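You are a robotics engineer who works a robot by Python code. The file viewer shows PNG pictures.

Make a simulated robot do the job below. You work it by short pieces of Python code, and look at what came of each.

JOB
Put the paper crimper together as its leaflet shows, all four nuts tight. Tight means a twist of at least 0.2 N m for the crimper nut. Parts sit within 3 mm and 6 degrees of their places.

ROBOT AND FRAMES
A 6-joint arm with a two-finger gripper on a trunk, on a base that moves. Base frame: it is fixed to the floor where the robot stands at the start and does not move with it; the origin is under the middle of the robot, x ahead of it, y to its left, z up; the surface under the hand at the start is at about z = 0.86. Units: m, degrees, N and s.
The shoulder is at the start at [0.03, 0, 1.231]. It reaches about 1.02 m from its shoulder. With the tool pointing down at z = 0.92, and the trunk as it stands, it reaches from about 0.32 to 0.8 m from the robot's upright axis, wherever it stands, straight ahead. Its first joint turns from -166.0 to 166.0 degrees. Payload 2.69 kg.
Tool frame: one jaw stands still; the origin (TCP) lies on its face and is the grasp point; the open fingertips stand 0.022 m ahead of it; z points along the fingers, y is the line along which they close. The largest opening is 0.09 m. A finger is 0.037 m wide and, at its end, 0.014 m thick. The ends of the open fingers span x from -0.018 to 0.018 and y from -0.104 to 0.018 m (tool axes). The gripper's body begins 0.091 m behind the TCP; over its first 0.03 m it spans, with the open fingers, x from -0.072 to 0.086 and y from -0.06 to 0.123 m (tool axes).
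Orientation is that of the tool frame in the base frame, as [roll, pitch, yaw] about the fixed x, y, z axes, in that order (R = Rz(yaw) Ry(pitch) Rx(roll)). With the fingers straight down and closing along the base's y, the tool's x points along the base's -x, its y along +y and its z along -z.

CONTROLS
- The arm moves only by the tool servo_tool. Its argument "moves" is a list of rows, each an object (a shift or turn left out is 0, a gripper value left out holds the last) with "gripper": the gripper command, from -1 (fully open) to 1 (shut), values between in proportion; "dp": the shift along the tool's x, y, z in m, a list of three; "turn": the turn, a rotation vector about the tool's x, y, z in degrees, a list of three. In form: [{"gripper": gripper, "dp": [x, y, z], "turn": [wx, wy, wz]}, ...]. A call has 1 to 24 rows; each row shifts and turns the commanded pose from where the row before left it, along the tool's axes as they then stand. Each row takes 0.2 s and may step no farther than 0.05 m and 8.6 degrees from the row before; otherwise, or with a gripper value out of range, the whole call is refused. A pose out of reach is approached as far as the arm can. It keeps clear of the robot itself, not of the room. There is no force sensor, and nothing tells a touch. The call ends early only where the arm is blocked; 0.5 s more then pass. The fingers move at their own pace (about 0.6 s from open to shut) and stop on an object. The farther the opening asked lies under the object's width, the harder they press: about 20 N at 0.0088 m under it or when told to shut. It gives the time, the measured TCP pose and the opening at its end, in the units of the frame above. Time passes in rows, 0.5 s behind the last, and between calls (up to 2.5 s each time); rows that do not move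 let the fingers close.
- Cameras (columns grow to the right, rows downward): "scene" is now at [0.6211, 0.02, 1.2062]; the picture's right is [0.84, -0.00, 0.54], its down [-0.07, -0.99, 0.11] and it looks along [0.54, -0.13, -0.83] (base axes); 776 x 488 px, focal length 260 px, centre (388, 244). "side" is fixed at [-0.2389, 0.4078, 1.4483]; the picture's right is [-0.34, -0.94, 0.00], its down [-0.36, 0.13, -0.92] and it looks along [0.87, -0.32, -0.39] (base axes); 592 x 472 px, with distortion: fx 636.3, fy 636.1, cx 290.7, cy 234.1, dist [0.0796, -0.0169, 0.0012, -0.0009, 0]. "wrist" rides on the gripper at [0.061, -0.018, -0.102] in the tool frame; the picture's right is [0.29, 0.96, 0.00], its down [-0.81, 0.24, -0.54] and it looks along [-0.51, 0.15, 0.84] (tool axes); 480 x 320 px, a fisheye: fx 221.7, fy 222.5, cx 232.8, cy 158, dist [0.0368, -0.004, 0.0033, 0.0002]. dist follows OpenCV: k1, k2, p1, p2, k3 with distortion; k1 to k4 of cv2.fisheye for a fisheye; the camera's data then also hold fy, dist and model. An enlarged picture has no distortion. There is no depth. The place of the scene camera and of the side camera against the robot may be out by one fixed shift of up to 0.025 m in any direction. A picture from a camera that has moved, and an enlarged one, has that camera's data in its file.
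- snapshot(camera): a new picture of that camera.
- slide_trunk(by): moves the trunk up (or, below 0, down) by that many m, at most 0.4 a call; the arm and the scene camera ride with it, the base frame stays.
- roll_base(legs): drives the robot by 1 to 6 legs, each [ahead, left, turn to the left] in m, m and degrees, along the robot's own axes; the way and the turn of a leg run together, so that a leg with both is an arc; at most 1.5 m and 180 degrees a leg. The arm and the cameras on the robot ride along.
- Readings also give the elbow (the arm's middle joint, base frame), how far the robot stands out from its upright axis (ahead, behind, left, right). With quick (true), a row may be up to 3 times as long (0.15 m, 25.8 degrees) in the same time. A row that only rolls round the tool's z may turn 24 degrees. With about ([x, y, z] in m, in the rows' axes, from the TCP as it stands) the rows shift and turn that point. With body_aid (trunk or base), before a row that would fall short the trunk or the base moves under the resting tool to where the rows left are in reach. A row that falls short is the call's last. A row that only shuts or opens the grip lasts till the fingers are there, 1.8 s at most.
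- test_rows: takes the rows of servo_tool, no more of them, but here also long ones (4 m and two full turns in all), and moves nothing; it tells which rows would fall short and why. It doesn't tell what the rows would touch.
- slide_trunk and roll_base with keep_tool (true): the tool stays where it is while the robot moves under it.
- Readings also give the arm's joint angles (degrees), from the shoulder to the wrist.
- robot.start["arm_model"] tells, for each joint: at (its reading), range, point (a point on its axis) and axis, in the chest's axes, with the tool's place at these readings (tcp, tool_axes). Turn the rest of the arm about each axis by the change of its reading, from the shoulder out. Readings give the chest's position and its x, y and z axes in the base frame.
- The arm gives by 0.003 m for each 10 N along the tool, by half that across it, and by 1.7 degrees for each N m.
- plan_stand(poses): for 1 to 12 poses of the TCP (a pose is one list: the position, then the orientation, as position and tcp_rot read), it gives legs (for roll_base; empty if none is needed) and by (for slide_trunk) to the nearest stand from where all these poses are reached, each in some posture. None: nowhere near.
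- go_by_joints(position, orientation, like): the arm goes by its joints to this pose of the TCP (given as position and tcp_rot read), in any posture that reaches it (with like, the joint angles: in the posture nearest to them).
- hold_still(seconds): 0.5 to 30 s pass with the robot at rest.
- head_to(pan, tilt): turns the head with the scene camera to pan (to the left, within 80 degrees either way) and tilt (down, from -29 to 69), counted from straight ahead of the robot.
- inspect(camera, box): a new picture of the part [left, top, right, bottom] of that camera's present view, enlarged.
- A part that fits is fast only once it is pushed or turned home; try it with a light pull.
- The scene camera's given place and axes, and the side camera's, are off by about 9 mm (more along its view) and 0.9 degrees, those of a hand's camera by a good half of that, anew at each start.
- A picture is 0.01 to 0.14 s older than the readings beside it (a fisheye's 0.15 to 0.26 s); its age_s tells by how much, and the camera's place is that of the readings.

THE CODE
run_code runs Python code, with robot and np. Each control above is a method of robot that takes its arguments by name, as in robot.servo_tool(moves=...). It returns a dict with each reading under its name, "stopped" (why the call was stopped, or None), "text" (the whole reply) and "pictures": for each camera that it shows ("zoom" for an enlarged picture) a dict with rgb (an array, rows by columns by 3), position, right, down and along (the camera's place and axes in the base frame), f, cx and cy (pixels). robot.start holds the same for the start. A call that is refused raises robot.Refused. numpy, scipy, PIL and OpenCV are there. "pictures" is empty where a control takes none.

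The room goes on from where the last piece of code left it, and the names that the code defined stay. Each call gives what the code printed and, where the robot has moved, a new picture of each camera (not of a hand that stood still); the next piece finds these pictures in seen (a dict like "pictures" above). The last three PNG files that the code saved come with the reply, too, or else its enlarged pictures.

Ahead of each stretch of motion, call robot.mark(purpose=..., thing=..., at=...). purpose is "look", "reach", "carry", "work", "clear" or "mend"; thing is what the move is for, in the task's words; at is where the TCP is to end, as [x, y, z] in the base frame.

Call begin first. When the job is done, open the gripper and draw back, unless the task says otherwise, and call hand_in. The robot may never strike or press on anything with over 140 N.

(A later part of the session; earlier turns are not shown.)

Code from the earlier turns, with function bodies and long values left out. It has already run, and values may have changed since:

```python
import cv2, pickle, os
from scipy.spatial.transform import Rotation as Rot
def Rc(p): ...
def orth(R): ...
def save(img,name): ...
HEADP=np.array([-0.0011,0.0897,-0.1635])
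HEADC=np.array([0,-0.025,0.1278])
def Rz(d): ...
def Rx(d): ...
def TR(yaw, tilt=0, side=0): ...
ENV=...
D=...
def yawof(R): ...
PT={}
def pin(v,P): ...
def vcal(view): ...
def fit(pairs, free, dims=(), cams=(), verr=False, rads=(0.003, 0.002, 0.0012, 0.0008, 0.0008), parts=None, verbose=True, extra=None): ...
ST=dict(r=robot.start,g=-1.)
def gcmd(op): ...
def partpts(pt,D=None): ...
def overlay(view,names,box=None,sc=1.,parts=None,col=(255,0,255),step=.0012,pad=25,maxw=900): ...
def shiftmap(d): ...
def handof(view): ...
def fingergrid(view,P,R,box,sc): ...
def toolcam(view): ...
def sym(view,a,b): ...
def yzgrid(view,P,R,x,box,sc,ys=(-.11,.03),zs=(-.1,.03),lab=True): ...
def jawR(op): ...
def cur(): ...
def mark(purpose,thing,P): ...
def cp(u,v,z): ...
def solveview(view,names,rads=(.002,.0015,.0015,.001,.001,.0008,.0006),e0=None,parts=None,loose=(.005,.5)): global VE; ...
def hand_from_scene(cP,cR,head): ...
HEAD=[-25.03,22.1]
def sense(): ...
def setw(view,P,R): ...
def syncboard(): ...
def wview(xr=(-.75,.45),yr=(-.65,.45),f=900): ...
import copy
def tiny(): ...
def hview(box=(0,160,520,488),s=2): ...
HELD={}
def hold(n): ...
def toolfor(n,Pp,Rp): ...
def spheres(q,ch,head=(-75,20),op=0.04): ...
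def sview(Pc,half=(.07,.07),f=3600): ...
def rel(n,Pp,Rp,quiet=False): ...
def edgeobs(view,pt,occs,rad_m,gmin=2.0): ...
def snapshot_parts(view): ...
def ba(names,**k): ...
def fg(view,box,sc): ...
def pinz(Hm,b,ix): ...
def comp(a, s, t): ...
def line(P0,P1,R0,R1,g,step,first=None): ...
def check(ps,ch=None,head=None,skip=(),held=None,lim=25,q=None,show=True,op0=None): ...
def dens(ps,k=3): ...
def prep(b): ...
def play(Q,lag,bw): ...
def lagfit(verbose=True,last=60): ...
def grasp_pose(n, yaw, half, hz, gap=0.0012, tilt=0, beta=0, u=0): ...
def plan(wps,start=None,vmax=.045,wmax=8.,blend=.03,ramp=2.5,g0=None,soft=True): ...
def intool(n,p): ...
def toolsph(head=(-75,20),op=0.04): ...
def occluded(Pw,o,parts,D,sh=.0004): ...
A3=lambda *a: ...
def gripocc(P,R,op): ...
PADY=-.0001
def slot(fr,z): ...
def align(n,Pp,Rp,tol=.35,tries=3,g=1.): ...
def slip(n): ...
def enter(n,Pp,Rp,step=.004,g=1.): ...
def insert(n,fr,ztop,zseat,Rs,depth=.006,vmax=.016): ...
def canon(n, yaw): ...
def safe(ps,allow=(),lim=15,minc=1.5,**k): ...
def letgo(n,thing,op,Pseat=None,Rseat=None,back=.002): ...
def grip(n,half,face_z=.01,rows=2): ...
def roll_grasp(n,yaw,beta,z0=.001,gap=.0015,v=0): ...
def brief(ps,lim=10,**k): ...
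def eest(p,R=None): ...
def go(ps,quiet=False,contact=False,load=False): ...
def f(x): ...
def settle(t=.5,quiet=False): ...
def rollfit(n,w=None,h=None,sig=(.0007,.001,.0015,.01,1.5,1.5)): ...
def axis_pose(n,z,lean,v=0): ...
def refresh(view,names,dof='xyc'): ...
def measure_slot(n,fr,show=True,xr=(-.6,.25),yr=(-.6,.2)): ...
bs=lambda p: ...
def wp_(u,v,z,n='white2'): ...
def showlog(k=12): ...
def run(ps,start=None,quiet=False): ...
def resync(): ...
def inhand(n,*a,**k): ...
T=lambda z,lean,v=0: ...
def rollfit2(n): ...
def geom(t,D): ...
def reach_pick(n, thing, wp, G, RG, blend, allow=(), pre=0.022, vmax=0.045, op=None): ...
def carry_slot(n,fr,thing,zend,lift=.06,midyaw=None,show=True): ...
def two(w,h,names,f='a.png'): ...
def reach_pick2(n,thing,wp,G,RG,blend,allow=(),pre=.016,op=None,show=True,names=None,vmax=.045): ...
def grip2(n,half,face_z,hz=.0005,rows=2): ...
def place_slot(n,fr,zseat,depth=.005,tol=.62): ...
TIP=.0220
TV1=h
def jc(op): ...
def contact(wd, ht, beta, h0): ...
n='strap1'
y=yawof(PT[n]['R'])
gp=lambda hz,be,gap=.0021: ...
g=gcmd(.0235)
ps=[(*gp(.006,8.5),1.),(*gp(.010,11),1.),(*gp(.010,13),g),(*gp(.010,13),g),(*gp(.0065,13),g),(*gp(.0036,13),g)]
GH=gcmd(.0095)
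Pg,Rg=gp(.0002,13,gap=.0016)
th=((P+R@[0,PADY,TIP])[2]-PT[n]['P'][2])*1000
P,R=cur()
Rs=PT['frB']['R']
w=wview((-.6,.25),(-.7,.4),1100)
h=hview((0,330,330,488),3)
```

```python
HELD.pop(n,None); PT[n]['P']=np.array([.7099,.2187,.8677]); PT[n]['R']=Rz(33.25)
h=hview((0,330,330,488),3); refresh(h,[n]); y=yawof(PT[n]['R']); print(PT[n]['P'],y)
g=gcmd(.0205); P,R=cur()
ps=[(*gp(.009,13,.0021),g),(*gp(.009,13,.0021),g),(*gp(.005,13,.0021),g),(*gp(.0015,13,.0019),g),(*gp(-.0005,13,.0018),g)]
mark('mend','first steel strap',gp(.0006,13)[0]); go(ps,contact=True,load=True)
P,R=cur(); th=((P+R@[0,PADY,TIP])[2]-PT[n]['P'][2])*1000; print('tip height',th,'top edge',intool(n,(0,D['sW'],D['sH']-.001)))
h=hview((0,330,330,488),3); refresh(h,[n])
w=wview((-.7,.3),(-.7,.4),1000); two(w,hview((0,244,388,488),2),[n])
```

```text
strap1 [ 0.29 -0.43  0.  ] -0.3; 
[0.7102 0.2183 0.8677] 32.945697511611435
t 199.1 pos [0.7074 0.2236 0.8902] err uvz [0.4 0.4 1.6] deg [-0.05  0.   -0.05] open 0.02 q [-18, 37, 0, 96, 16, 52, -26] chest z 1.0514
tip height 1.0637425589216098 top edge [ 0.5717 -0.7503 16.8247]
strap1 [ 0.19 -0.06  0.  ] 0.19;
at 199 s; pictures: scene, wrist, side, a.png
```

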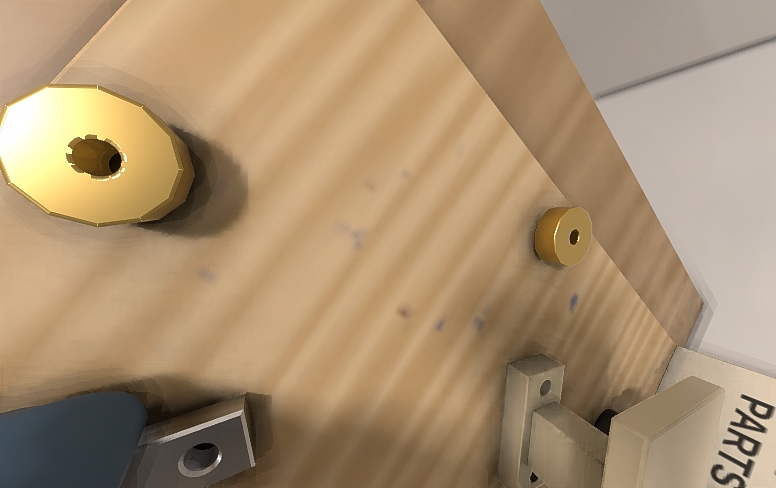

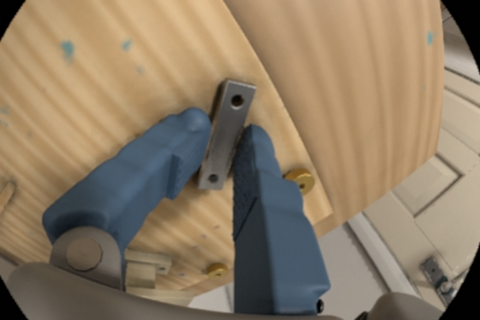

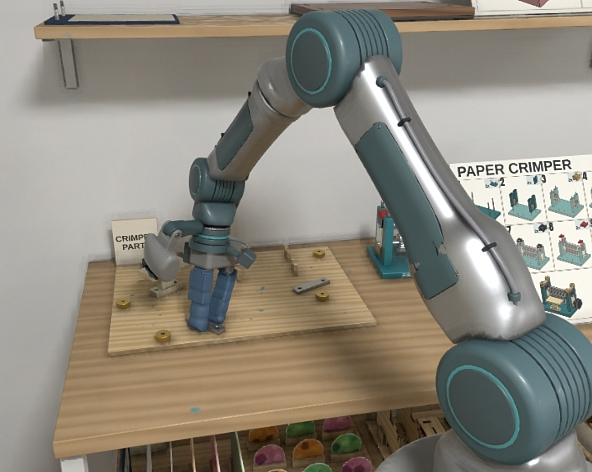

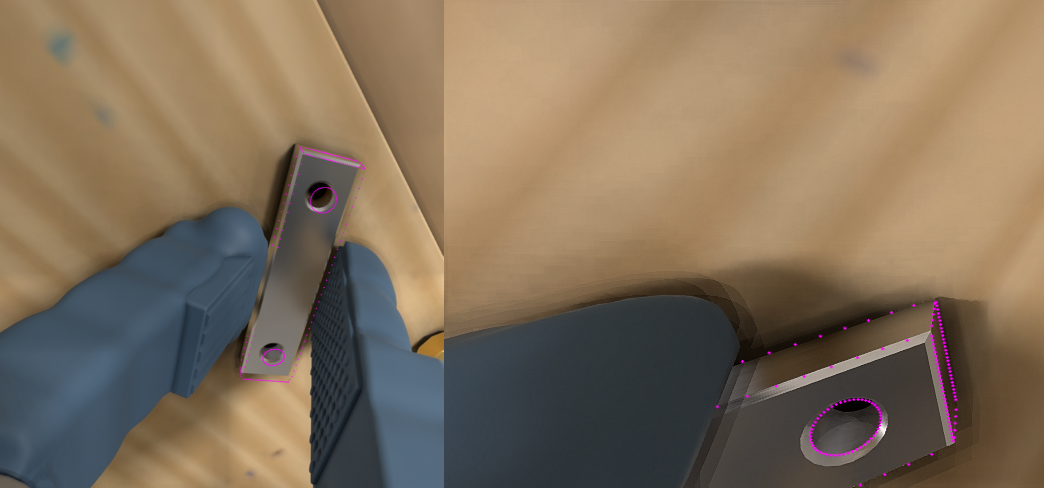

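```python
y=yawof(PT[n]['R']); g=ST['g']
ps=[(*gp(.0003,15.5,.0021),g),(*gp(.0003,18,.0023),g)]
check(ps,lim=10)
go(ps,contact=True,load=True)
P,R=cur(); th=((P+R@[0,PADY,TIP])[2]-PT[n]['P'][2])*1000; print('tip height',th,'top edge',intool(n,(0,D['sW'],D['sH']-.001)),'other',intool(n,(0,-D['sW'],D['sH']-.001)))
h=hview((0,330,330,488),3); refresh(h,[n])
s=sview(P,half=(.045,.035),f=3800); save(s['rgb'],'b.png')
w=wview((-.7,.3),(-.7,.4),1000); two(w,hview((0,244,388,488),2),[n])
```

```text
rows 2 ik err 0.0000 q end [-16.  39.  94.  21.  54. -31.] max dq [1. 1. 1. 3. 1. 2.] {'board:mov': (-4.8, 1), 'strap1:fix': (0.5, 1), 'strap1:mov': (1.0, 0), 'board:fix': (1.4, 0)}
t 199.8 pos [0.7087 0.2216 0.8917] err uvz [ 0.9 -0.2  2.8] deg [-0.31 -0.21  0.05] open 0.0191 q [-16, 38, 0, 94, 21, 54, -30] chest z 1.0519
tip height 3.02903515275621 top edge [ 0.4747 -0.4762 18.8032] other [  0.4912 -17.643   13.349 ]
strap1 [ 0.29 -0.58  0.  ] -0.21;
at 200 s; pictures: scene, wrist, side, b.png, a.png
```

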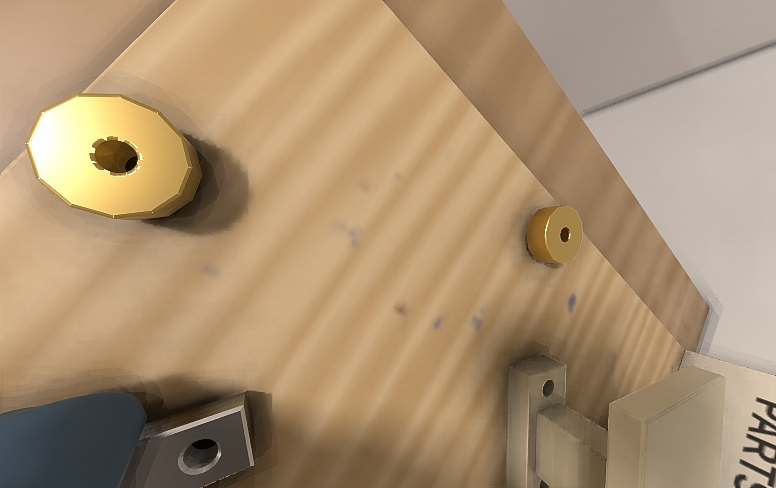

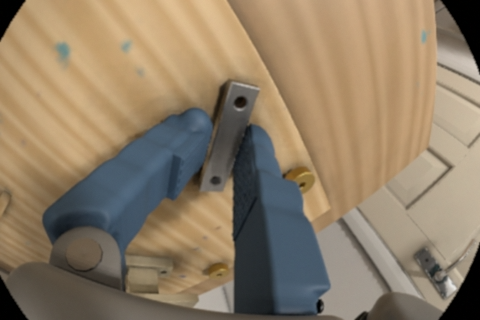

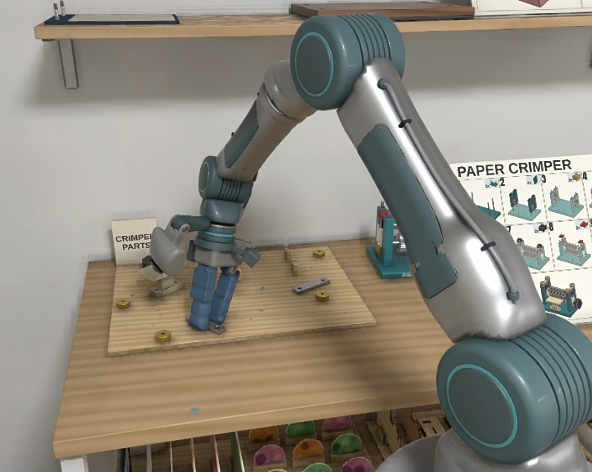

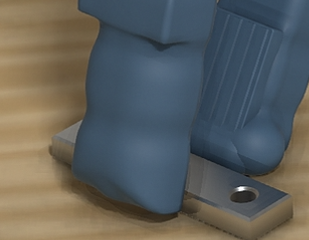

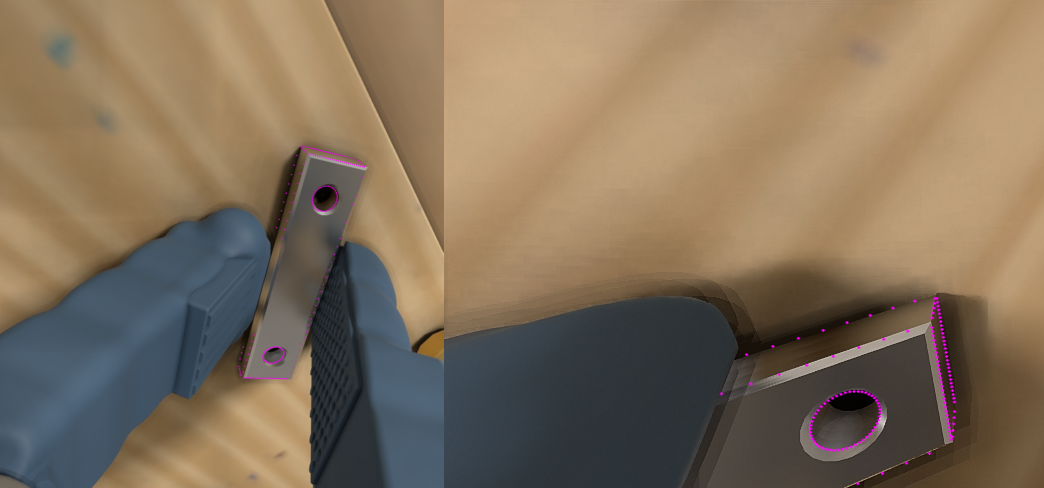

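```python
y=yawof(PT[n]['R']); Pg,Rg=gp(-.0008,16.5,.0019); GH=gcmd(.0085)
mark('reach','first steel strap',gp(.0008,16.5,.0019)[0])
r=go([(Pg,Rg,gcmd(.0165)),(Pg,Rg,gcmd(.0165)),(Pg,Rg,gcmd(.013)),(Pg,Rg,GH)],contact=True,load=True)
P,R=cur(); th=((P+R@[0,PADY,TIP])[2]-PT[n]['P'][2])*1000; print('tip height',th,'top edge',intool(n,(0,D['sW'],D['sH']-.001)))
hold(n); h=hview((0,330,330,488),3); w=wview((-.6,.25),(-.7,.4),1100); inhand(n,[w,h],sig=(.0006,.0008,.0005,2,1,1)); print(HELD[n][0]*1000, np.degrees(Rot.from_matrix(PT[n]['R']).as_euler('xyz')))
two(w,hview((0,244,388,488),2),[n])
```

```text
t 201.3 pos [0.7087 0.2213 0.8913] err uvz [ 0.7 -0.2  3.3] deg [-0.39 -0.09  0.1 ] open 0.0148 q [-16, 38, 0, 94, 19, 54, -29] chest z 1.0519
tip height 2.463210898713708 top edge [ 0.2835 -0.2251 18.3227]
strap1  [710.6 217.7 868. ] [ 1.09 -0.13 32.71] n 134 mad 0.17 sd [ 0.11  0.17  0.25 16.88 12.58  5.12]
moved in hand mm [ 0.03  0.22 -0.23] deg [-1.09 -0.18  0.16]
[  0.3164 -10.3167  21.3163] [ 1.0879 -0.1273 32.7095]
at 201 s; pictures: scene, wrist, side, a.png
```

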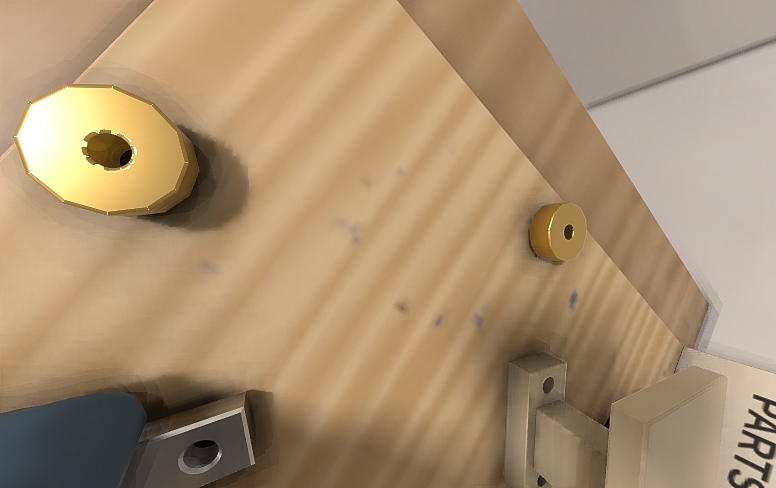

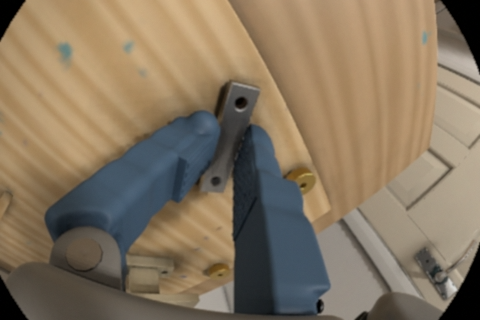

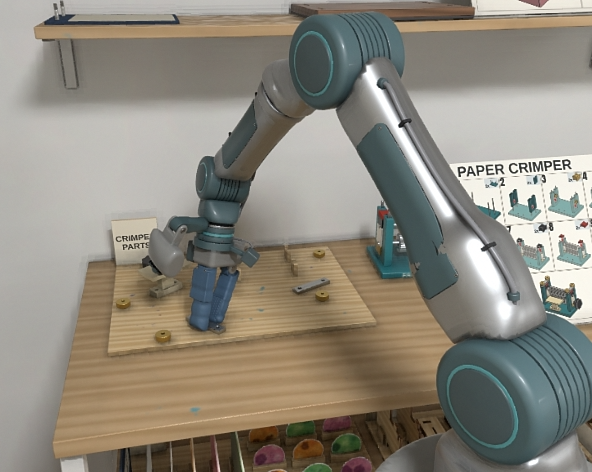

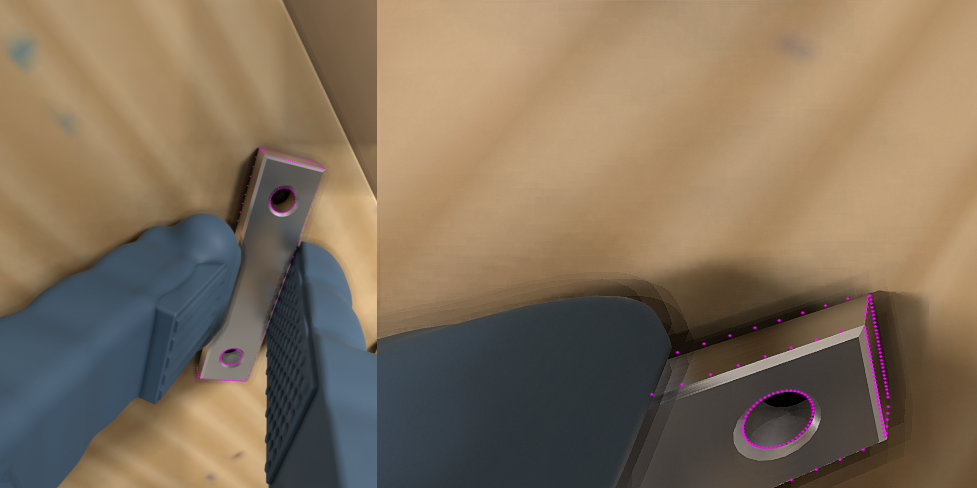

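```python
P,R=cur(); mark('carry','first steel strap',toolfor(n,slot('frB',.105),Rs)[0])
r=go([(P+[0,0,.0],R,GH),(P+[0,0,.003],R,GH),(P+[0,0,.005],R,GH)])
h=hview((0,330,330,488),3); w=wview((-.6,.25),(-.7,.4),1100); two(w,hview((0,244,388,488),2),[n])
```

```text
t 202.4 pos [0.7085 0.222  0.8964] err uvz [-0.3  0.7  0.1] deg [-0.06  0.07  0.01] open 0.0091 q [-17, 38, 0, 94, 19, 54, -28] chest z 1.0527
at 202 s; pictures: scene, wrist, side, a.png
```

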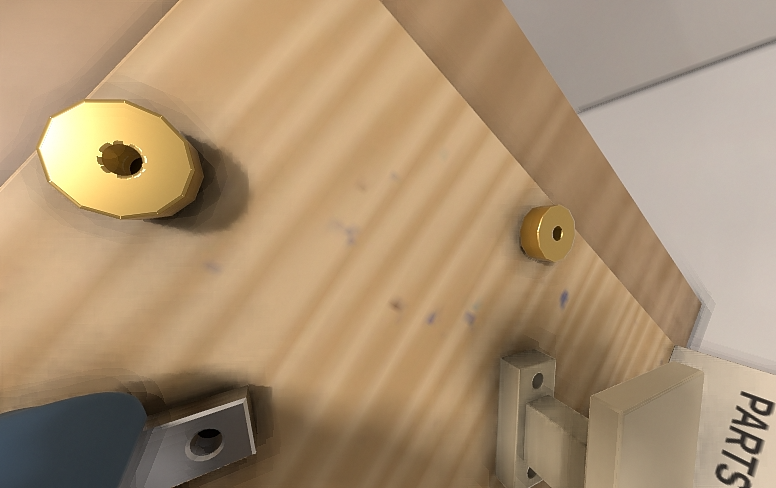

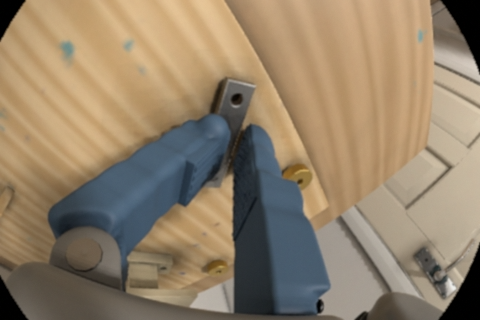

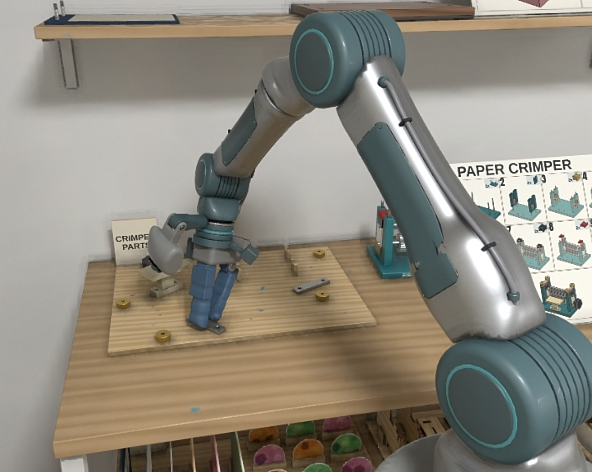

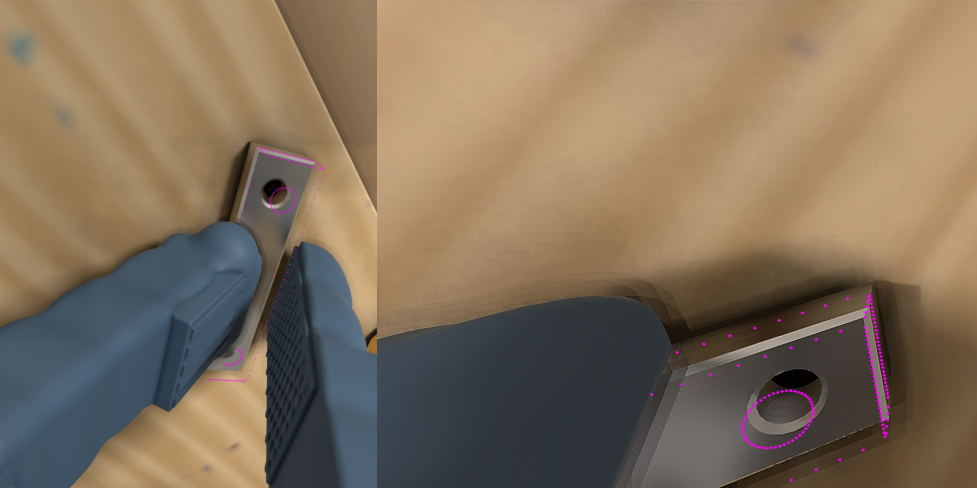

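```python
HELD.pop(n,None); PT[n]['P']=np.array([.7106,.2177,.8677]); PT[n]['R']=Rz(32.75)
h=hview((0,330,330,488),3); refresh(h,[n]); print(PT[n]['P'],yawof(PT[n]['R']))
print(PT['board'],yawof(PT['board']['R']),partpts(PT['board']),ENV['bench'])
s=sview((.68,.15,.865),half=(.16,.05),f=3800); save(overlay(s,['board',n,'nutC'],box=(0,0,*s['rgb'].shape[1::-1])),'a.png')
w=wview((-.3,1.0),(-1.0,.4),700); save(overlay(w,['board',n,'nutC'],box=(0,0,*w['rgb'].shape[1::-1])),'b.png')
```

```text
strap1 [ 0.22 -0.28  0.  ] -0.78; 
[0.7108 0.2174 0.8677] 31.965330927141885
{'t': 'board', 'P': array([0.8217, 0.1304, 0.8675]), 'R': array([[ 0.9905,  0.1374,  0.    ],
       [-0.1374,  0.9905,  0.    ],
       [ 0.    ,  0.    ,  1.    ]])} -7.9 ([], [(array([-0.169, -0.229, -0.008]), array([0.169, 0.229, 0.   ]))]) (array([ 0.7253, -0.17  ,  0.837 ]), array([[ 0.9905,  0.1374,  0.    ],
       [-0.1374,  0.9905,  0.    ],
       [ 0.    ,  0.    ,  1.    ]]), array([0.3 , 0.61, 0.02]))
at 202 s; pictures: a.png, b.png
```

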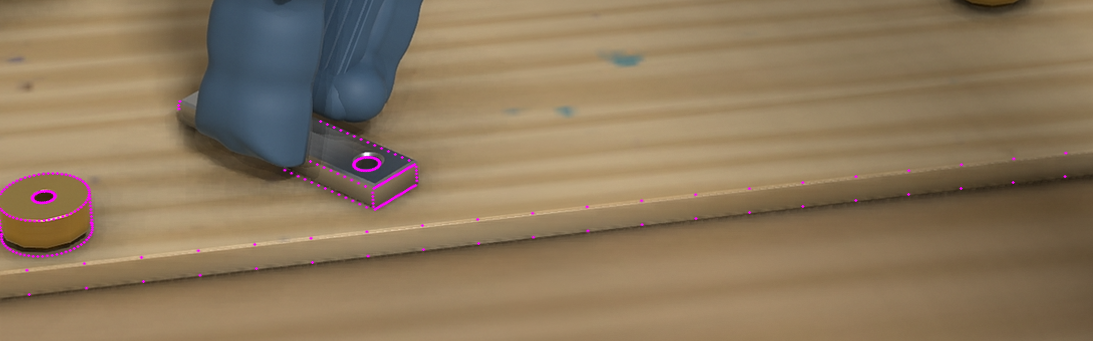

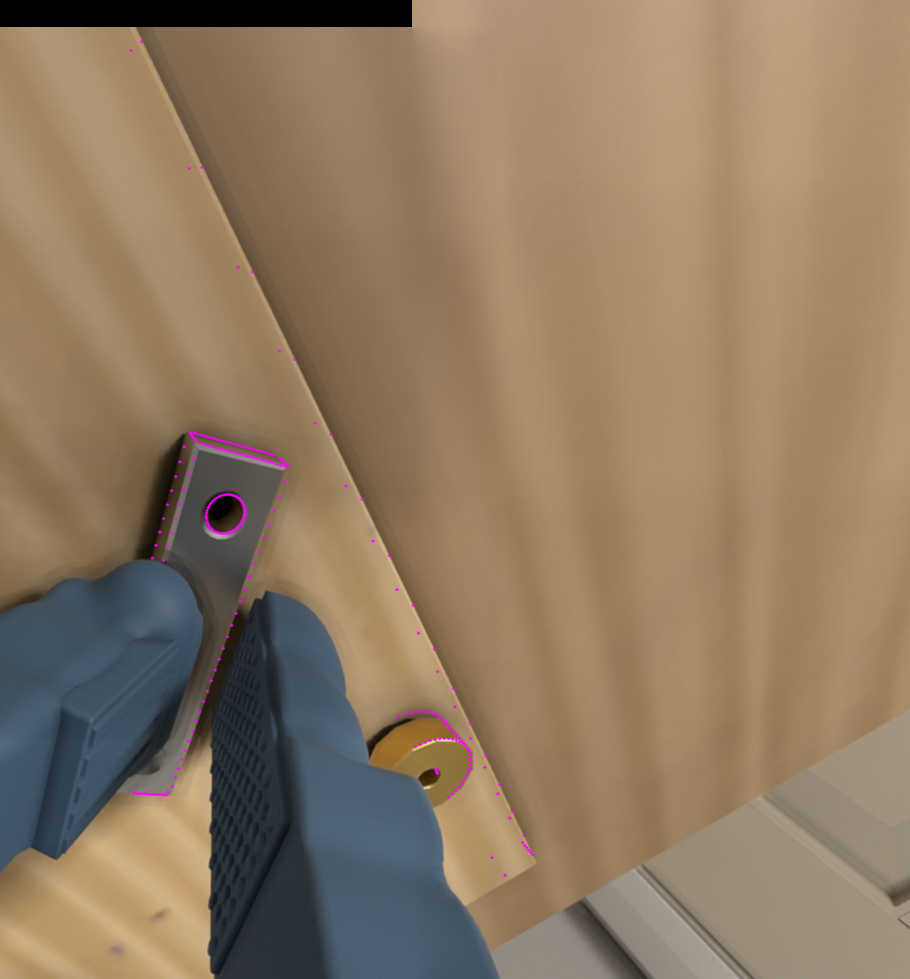

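```python
BP,BR=PT['board']['P'],PT['board']['R']; BY=yawof(BR)
def bl_(p): return BR.T@(np.array(p)-BP)
def spose(C,yaw,hz,be,gap,u=0):
    R=TR(yaw)@Rx(-be); c=np.array(C)+Rz(yaw)@[u,D['sW']+gap,hz]; return c-R@[0,PADY,TIP],R
y=yawof(PT[n]['R']); C0=PT[n]['P'].copy()
dirn=Rz(12)@[-1.,0,0]; L=(-.169+.0070-bl_(C0)[0])/(BR.T@dirn)[0]; C1=C0+dirn*L; print(L,C1)
g=gcmd(.021); gl=gcmd(.0138)
ps=[(*spose(C0,y,.008,15,.0024),g),(*spose(C0,y,.008,14,.0024),g),(*spose(C0,y,.004,14,.0022),g),(*spose(C0,y,.0018,14,.0018),g),(*spose(C0,y,.0016,14,.0013),gl),(*spose(C0,y,.0016,14,.0013),gl)]
ts=[.06,.2,.39,.58,.77,.92,1.]
ps+=[(*spose(C0+(C1-C0)*t,y+(BY-y)*t,.0017,14,.0013),gl) for t in ts]
if safe(ps,allow=('board','strap1'),lim=25):
    mark('mend','first steel strap',ps[-1][0]); go(ps,contact=True)
    PT[n]['P']=C1.copy(); PT[n]['R']=Rz(BY)
    h=hview((0,330,330,488),3); w=wview((-.6,.25),(-.7,.4),1100); two(w,hview((0,244,388,488),2),[n])
```

```text
0.042723603470698944 [0.669  0.2085 0.8677]
rows 25 ik err 0.0000 q end [-18.  30. 111.  22.  35.   8.] max dq [0. 1. 2. 1. 2. 3.] {'strap1:mov': (-5.3, 22), 'board:mov': (-1.3, 7), 'strap1:fix': (0.2, 9), 'board:fix': (2.7, 10)}
t 206.0 pos [0.6702 0.213  0.8924] err uvz [ 0.6 -0.4  1.6] deg [-0.23 -0.15 -0.19] open 0.0139 q [-18, 29, 0, 111, 22, 35, 9] chest z 1.0527
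at 206 s; pictures: scene, wrist, side, a.png
```

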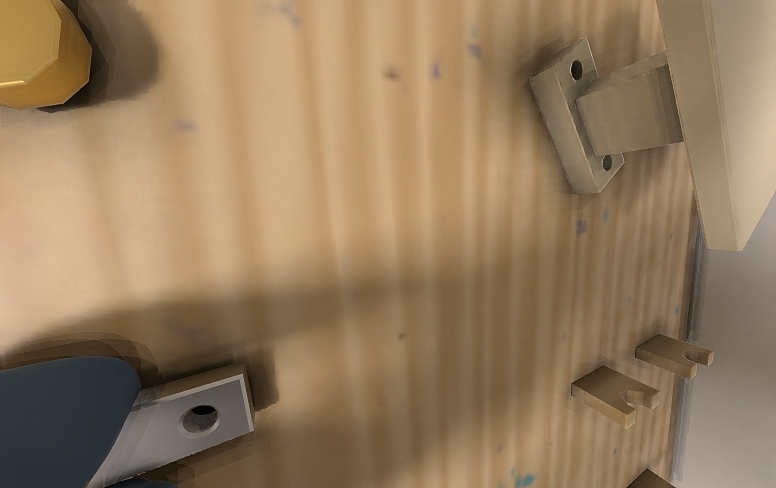

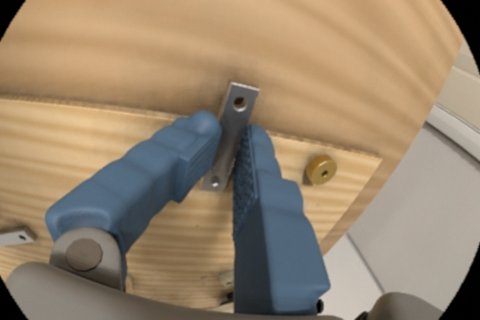

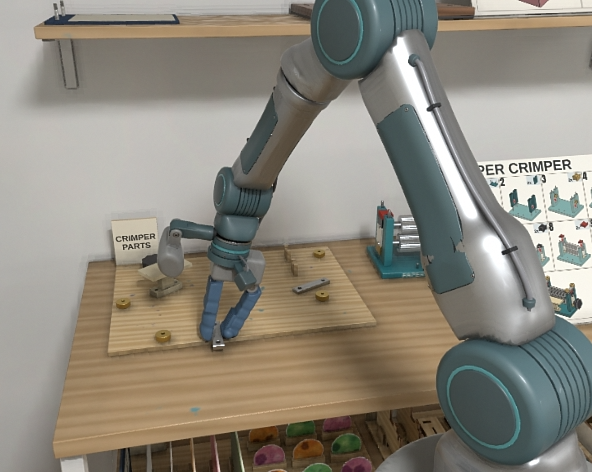

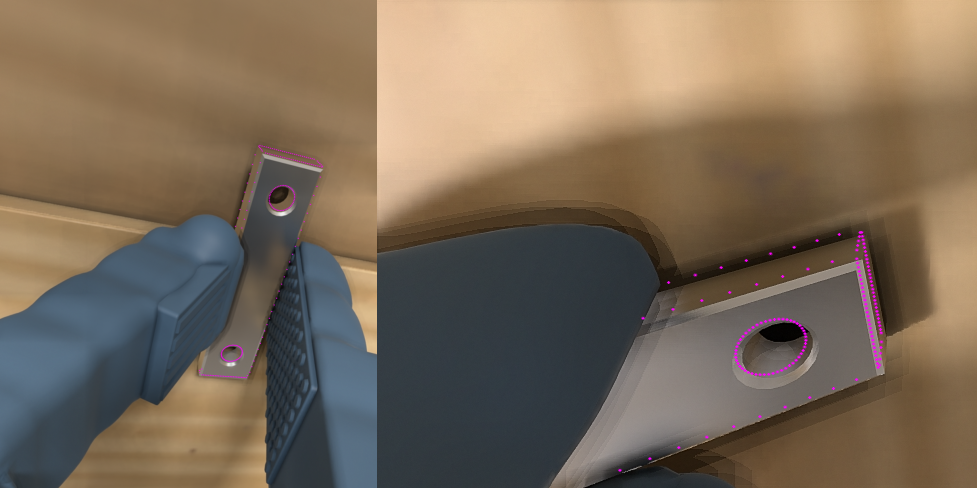

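```python
print(ST['r']['position'],cur()[0])
h=hview((0,300,330,488),3); s=sview(PT[n]['P'],half=(.07,.05),f=3800); refresh(h,[n]); print(bl_(PT[n]['P'])*1000,yawof(PT[n]['R']))
save(overlay(s,['board',n,'nutC'],box=(0,0,*s['rgb'].shape[1::-1]),sc=2),'a.png')
w=wview((-.9,.8),(-.7,.3),600); save(overlay(w,['board',n,'nutC'],box=(0,0,*w['rgb'].shape[1::-1])),'b.png')
```

```text
[0.6711, 0.2132, 0.8926] [0.6702 0.213  0.8924]
strap1 [-0.34 -0.31  0.  ] -1.06; 
[-162.2962   56.0914    0.2082] -8.959963895675163
at 206 s; pictures: a.png, b.png
```

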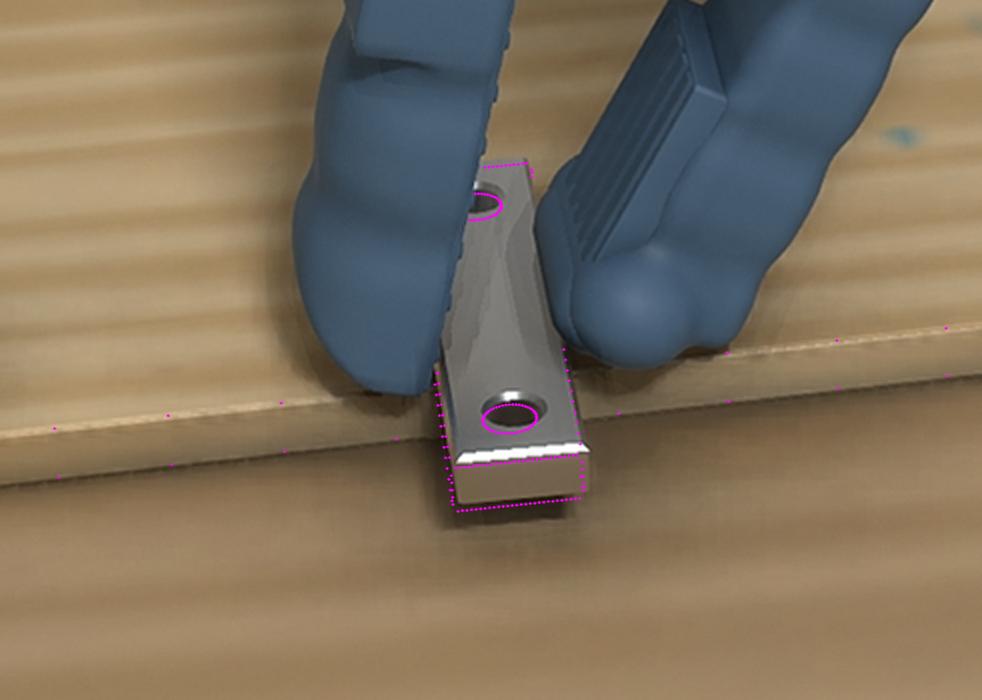

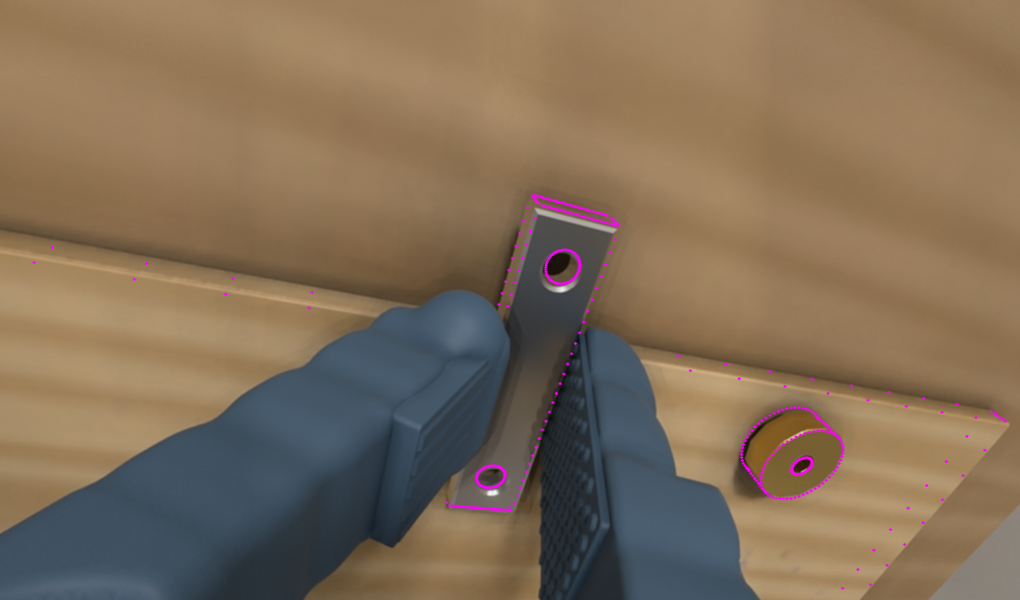

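```python
h2=hview((0,60,680,488),2)
outs=[]
for v in(TV1,h2):
    vc=vcal(v); P_,R_=hand_from_scene(np.array(v['position']),orth(Rc(v)),HEAD) if 0 else (None,None)
    print({k:(np.round(x,3) if k not in('rgb','occ') and not isinstance(x,str) else '') for k,x in v.items() if k in('f','cx','cy','position','along','right')})
    outs.append(v['rgb'][500:856,0:600])
save(np.hstack(outs),'a.png')
```

```text
{'position': array([0.719, 0.306, 0.962]), 'right': array([0.782, 0.458, 0.423]), 'along': array([ 0.485, -0.02 , -0.874]), 'f': np.float64(520.0), 'cx': np.int64(776), 'cy': np.int64(368)}
{'position': array([0.732, 0.256, 0.954]), 'right': array([ 0.882, -0.227,  0.414]), 'along': array([ 0.368, -0.219, -0.904]), 'f': np.float64(520.0), 'cx': np.int64(776), 'cy': np.int64(368)}
at 206 s; pictures: a.png
```

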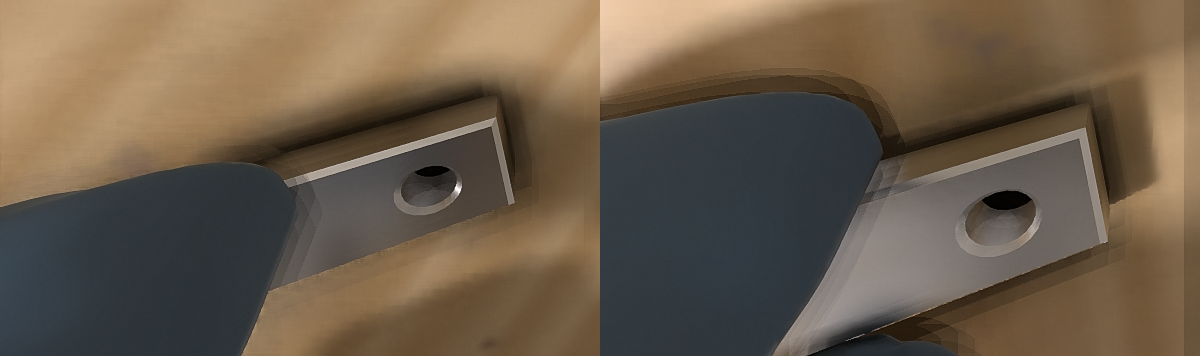

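```python
print(HEAD,HEADP,HEADC)
P,R=cur()
for v,(Ph,Rh) in((TV1,(np.array([0.7055,0.226,0.9079]),TR(33.3)@Rx(-6.3))),(h2,(P,R))):
    vc=vcal(v); print(Rh.T@(vc['position']-Ph),Rh.T@vc['right'],Rh.T@vc['down'],Rh.T@vc['along'],pin(vc,np.array([Ph+Rh@[-.018,0,.022],Ph+Rh@[-.04,0,.022]])))
```

```text
[-25.03, 22.1] [-0.0011  0.0897 -0.1635] [ 0.     -0.025   0.1278]
[-0.0534  0.0674 -0.044 ] [-0.9072  0.0176 -0.4204] [ 0.1414 -0.9283 -0.344 ] [-0.3963 -0.3715  0.8396] [[298.2665 719.5252]
 [491.8771 657.1851]]
[-0.053   0.0584 -0.0454] [-0.9084  0.0167 -0.4178] [ 0.1407 -0.9287 -0.3431] [-0.3938 -0.3704  0.8413] [[285.2    658.6635]
 [485.261  602.2713]]
at 206 s; pictures: none, as the robot has not moved
```

```python
y=yawof(PT[n]['R']); C=PT[n]['P'].copy(); inside=.169+bl_(C)[0]; s_=-(inside+.0185+.0035); print('inside',inside,'s',s_)
g=gcmd(.0225)
ps=[(*spose(C,y,.0036,14,.0021),g),(*spose(C,y,.0036,13,.0024,s_*.15),g),(*spose(C,y,.003,11,.0024,s_*.6),g),(*spose(C,y,.0025,9.5,.0024,s_*.93),g),(*spose(C,y,.0015,8.5,.0027,s_),g),(*spose(C,y,-.0025,8,.003,s_),g),(*spose(C,y,-.0058,8,.0032,s_),g)]
check(dens(ps,2),lim=12); check(ps[-2:],lim=12)
mark('reach','first steel strap',ps[-1][0]); go(ps)
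P,R=cur(); th=((P+R@[0,PADY,TIP])[2]-PT[n]['P'][2])*1000; print('tip height',th,'top edge',intool(n,(s_,D['sW'],D['sH']-.001)))
h=hview((0,300,388,488),3); refresh(h,[n]); s=sview(PT[n]['P'],half=(.06,.04),f=3800); save(cv2.resize(s['rgb'],None,fx=2,fy=2,interpolation=cv2.INTER_CUBIC),'b.png')
w=wview((-.6,.25),(-.7,.4),1100); two(w,hview((0,244,388,488),2),[n])
```

```text
inside 0.006703752547204039 s -0.028703752547204038
rows 14 ik err 0.0000 q end [-22.  29. 113.  12.  34.  21.] max dq [1. 0. 1. 2. 0. 2.] {'board:mov': (-0.1, 1), 'strap1:mov': (0.3, 0), 'strap1:fix': (0.6, 0), 'board:fix': (3.7, 6)}
rows 2 ik err 0.0000 q end [-22.  29. 113.  12.  34.  21.] max dq [0. 0. 0. 0. 0. 0.] {'strap1:mov': (0.8, 1), 'strap1:fix': (1.4, 1), 'board:fix': (4.2, 1), 'board:mov': (4.6, 1)}
t 207.8 pos [0.6417 0.2221 0.8834] err uvz [-0.1  0.2 -0.3] deg [0.2  0.17 0.19] open 0.022 q [-22, 28, 0, 114, 12, 35, 21] chest z 1.0523
tip height -6.110532750381759 top edge [-0.1135 -1.8377  9.5541]
strap1 [ 0.76 -0.51  0.  ] 0.7;
at 208 s; pictures: scene, wrist, side, b.png, a.png
```

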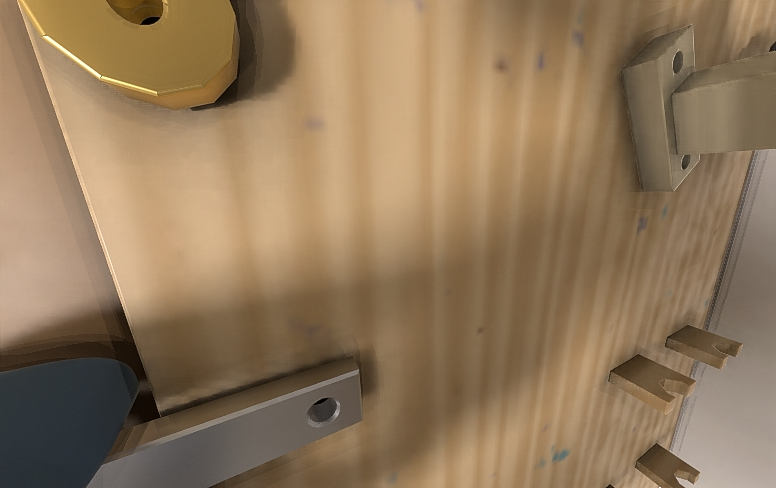

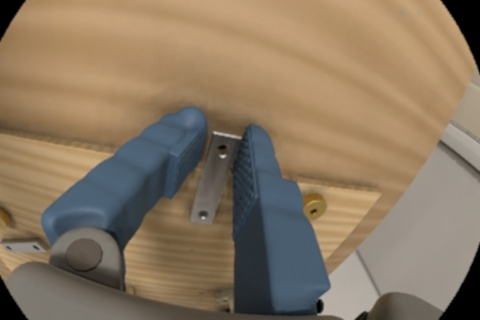

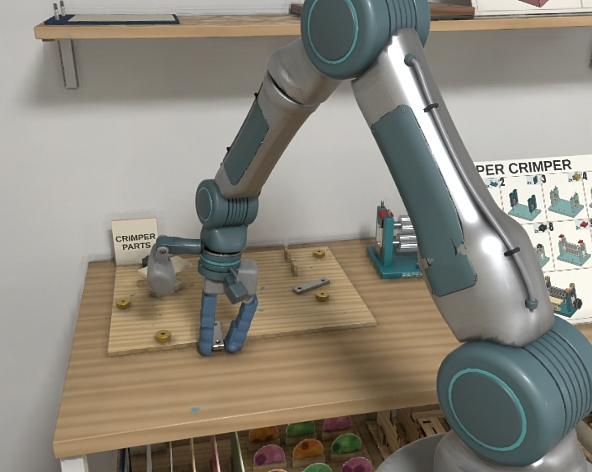

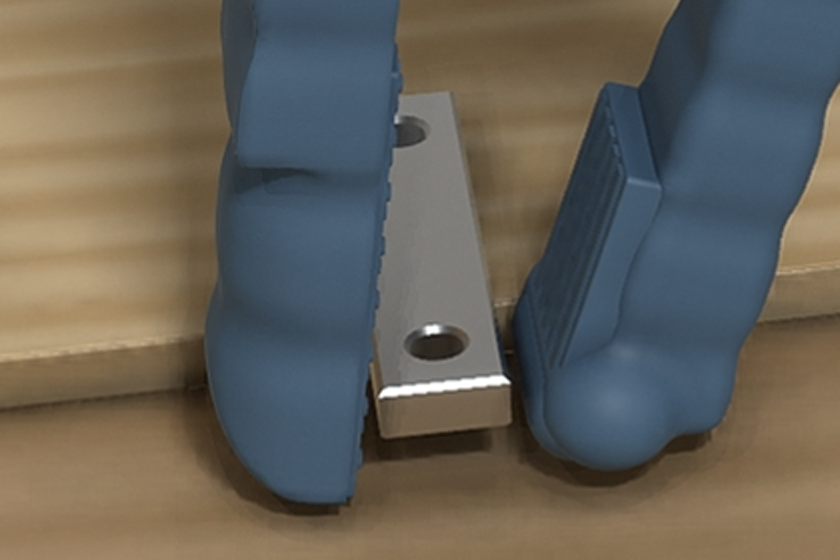

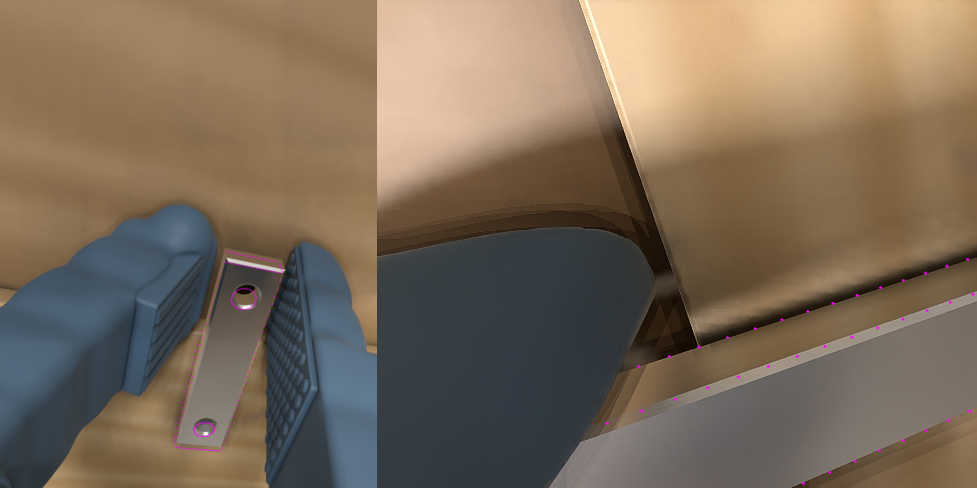

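```python
def grip_end(n,s_):
    P,R=cur(); d=intool(n,(s_,D['sW'],D['sH']-.001)); ydir=R[:,1]*[1,1,0]; ydir/=np.linalg.norm(ydir)
    Pg=P+ydir*(d[1]/1000-PADY+.0004)
    r=go([(Pg,R,ST['g']),(Pg,R,gcmd(.014)),(Pg,R,1.)],contact=True); P,R=cur()
    PT[n]['P']=PT[n]['P']+ydir*(PADY-intool(n,(s_,D['sW'],D['sH']-.001))[1]/1000); hold(n); return r
def seestrap(n,sig=(.0008,.0006,.0008,3,1.5,1.5)):
    h=hview((0,300,400,488),3); w=wview((-.6,.1),(-.45,.5),1200); inhand(n,[w,h],sig=sig,rads=(.002,.0012,.0008,.0006)); print(HELD[n][0]*1000, np.degrees(Rot.from_matrix(PT[n]['R']).as_euler('xyz'))); return w,h
r=grip_end(n,s_); w,h=seestrap(n)
if r['opening']>.0145:
    P,R=cur(); mark('carry','first steel strap',toolfor(n,slot('frB',.111),PT['frB']['R'])[0]); go([(P+[0,0,.002],R,1.),(P+[0,0,.006],R,1.)]); w,h=seestrap(n,sig=(.001,.001,.002,4,3,2))
two(w,hview((60,244,448,488),2),[n])
```

```text
t 209.0 pos [0.6417 0.2201 0.8833] err uvz [ 0.2  0.1 -0. ] deg [-0.06  0.18  0.01] open 0.0177 q [-22, 28, 0, 114, 12, 35, 21] chest z 1.0523
strap1  [670.  207.8 868.5] [ 0.13  0.12 -8.66] n 146 mad 0.11 sd [ 0.13  0.12  0.18 17.49  5.85  4.4 ]
moved in hand mm [-0.54 -0.21 -0.8 ] deg [-0.13  0.07  0.42]
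[-29.9894  -9.796   13.4367] [ 0.1329  0.1237 -8.663 ]
t 209.9 pos [0.6419 0.2202 0.8897] err uvz [0.2 0.2 0.4] deg [-0.01 -0.05 -0.01] open 0.0167 q [-22, 28, 0, 113, 12, 36, 21] chest z 1.0523
strap1  [670.5 208.  875. ] [-0.12  0.58 -8.42] n 65 mad 0.12 sd [ 0.28  0.21  0.32 25.86 10.48  7.72]
moved in hand mm [-0.23  0.17 -0.1 ] deg [ 0.26  0.53 -0.18]
[-30.216   -9.6215  13.3322] [-0.1233  0.576  -8.4209]
at 210 s; pictures: scene, wrist, side, a.png
```

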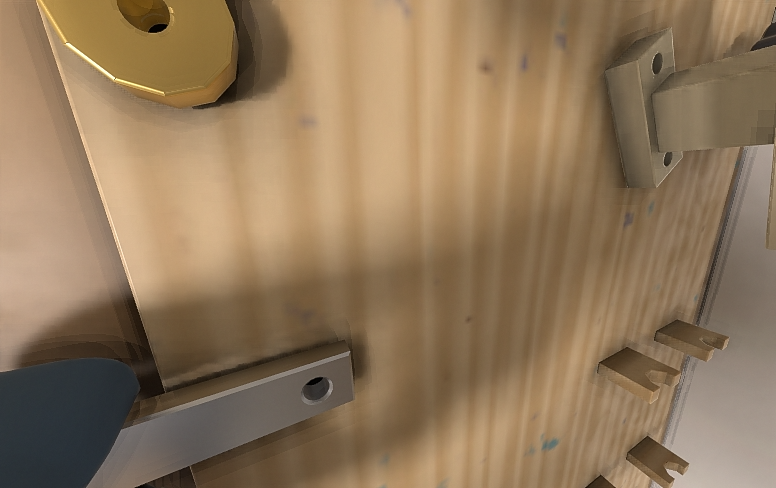

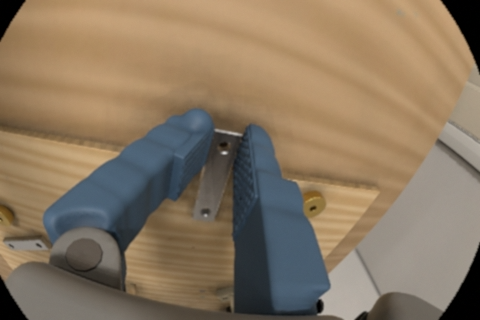

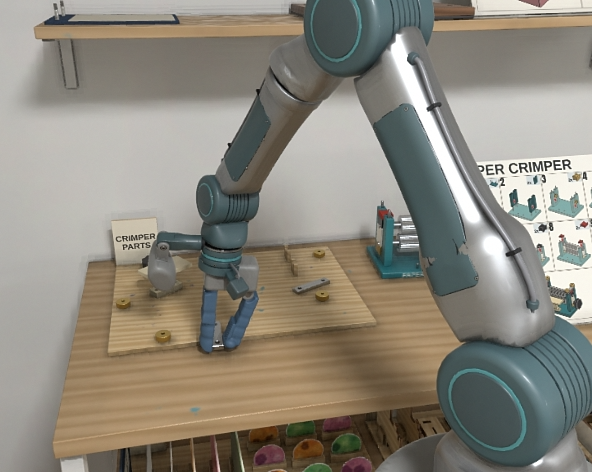

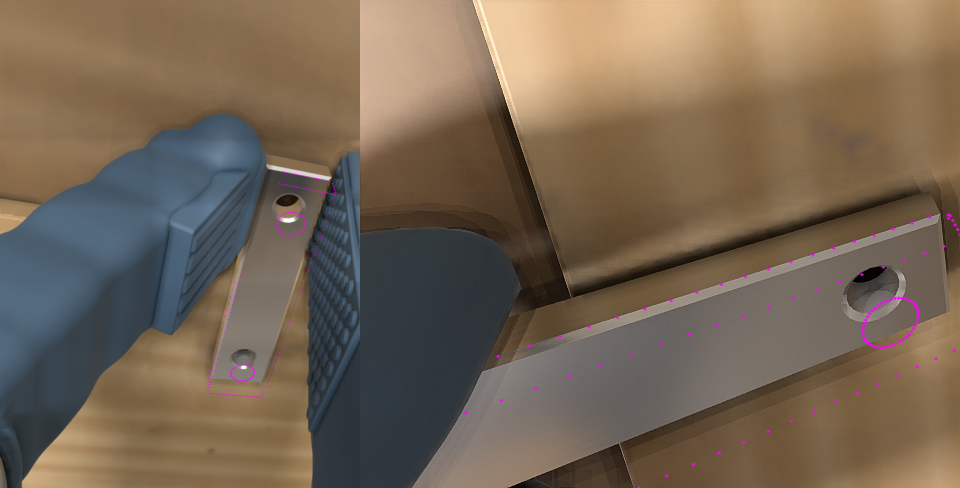

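```python
s=sview((.66,.21,.875),half=(.05,.035),f=3800); save(cv2.resize(s['rgb'],None,fx=3,fy=3,interpolation=cv2.INTER_CUBIC),'b.png')
h=hview((0,280,400,488),3); w=wview((-.6,.1),(-.45,.5),1200)
keep=copy.deepcopy(PT[n]); PT[n]['P']=np.array([.670,.2078,.8682]); PT[n]['R']=Rz(-8.66)
fit([(h,[n]),(w,[n])],{n:'xyzabc'},rads=(.003,.002,.0012,.0008),verbose=1)
save(overlay(h,[n],box=(0,0,1200,624)),'a.png'); save(overlay(w,[n],box=(0,0,*w['rgb'].shape[1::-1])),'c.png'); print(ST['r']['text'])
```

```text
strap1  [669.6 208.5 868.5] [ 2.79 -0.48 -7.68] n 145 mad 0.16 sd 
t: 209.9
position: [0.6432, 0.2182, 0.8894]
tcp_rot: [172.0, -0.3, 171.3]
opening: 0.0167
joint angles: [-22.3, 27.6, 0.0, 113.4, 12.2, 35.6, 21.3]
elbow: [0.3864, 0.0819, 1.3941]
joints allow a turn about the tool's z of: [150.0, -190.0]
trunk travel left (down, up): [-0.12, 0.42]
robot x, y, heading: [0.1533, -0.0024, 0.2]
stands out: [0.58, 0.27, 0.32, 0.27]
chest position: [0.1557, 0.0005, 1.0523]
chest axes: [[1.0, 0.0, -0.0027], [0.0, 1.0, -0.001], [0.0027, 0.001, 1.0]]
head pan, tilt: [-25.1, 22.1]
at 210 s; pictures: b.png, a.png, c.png
```

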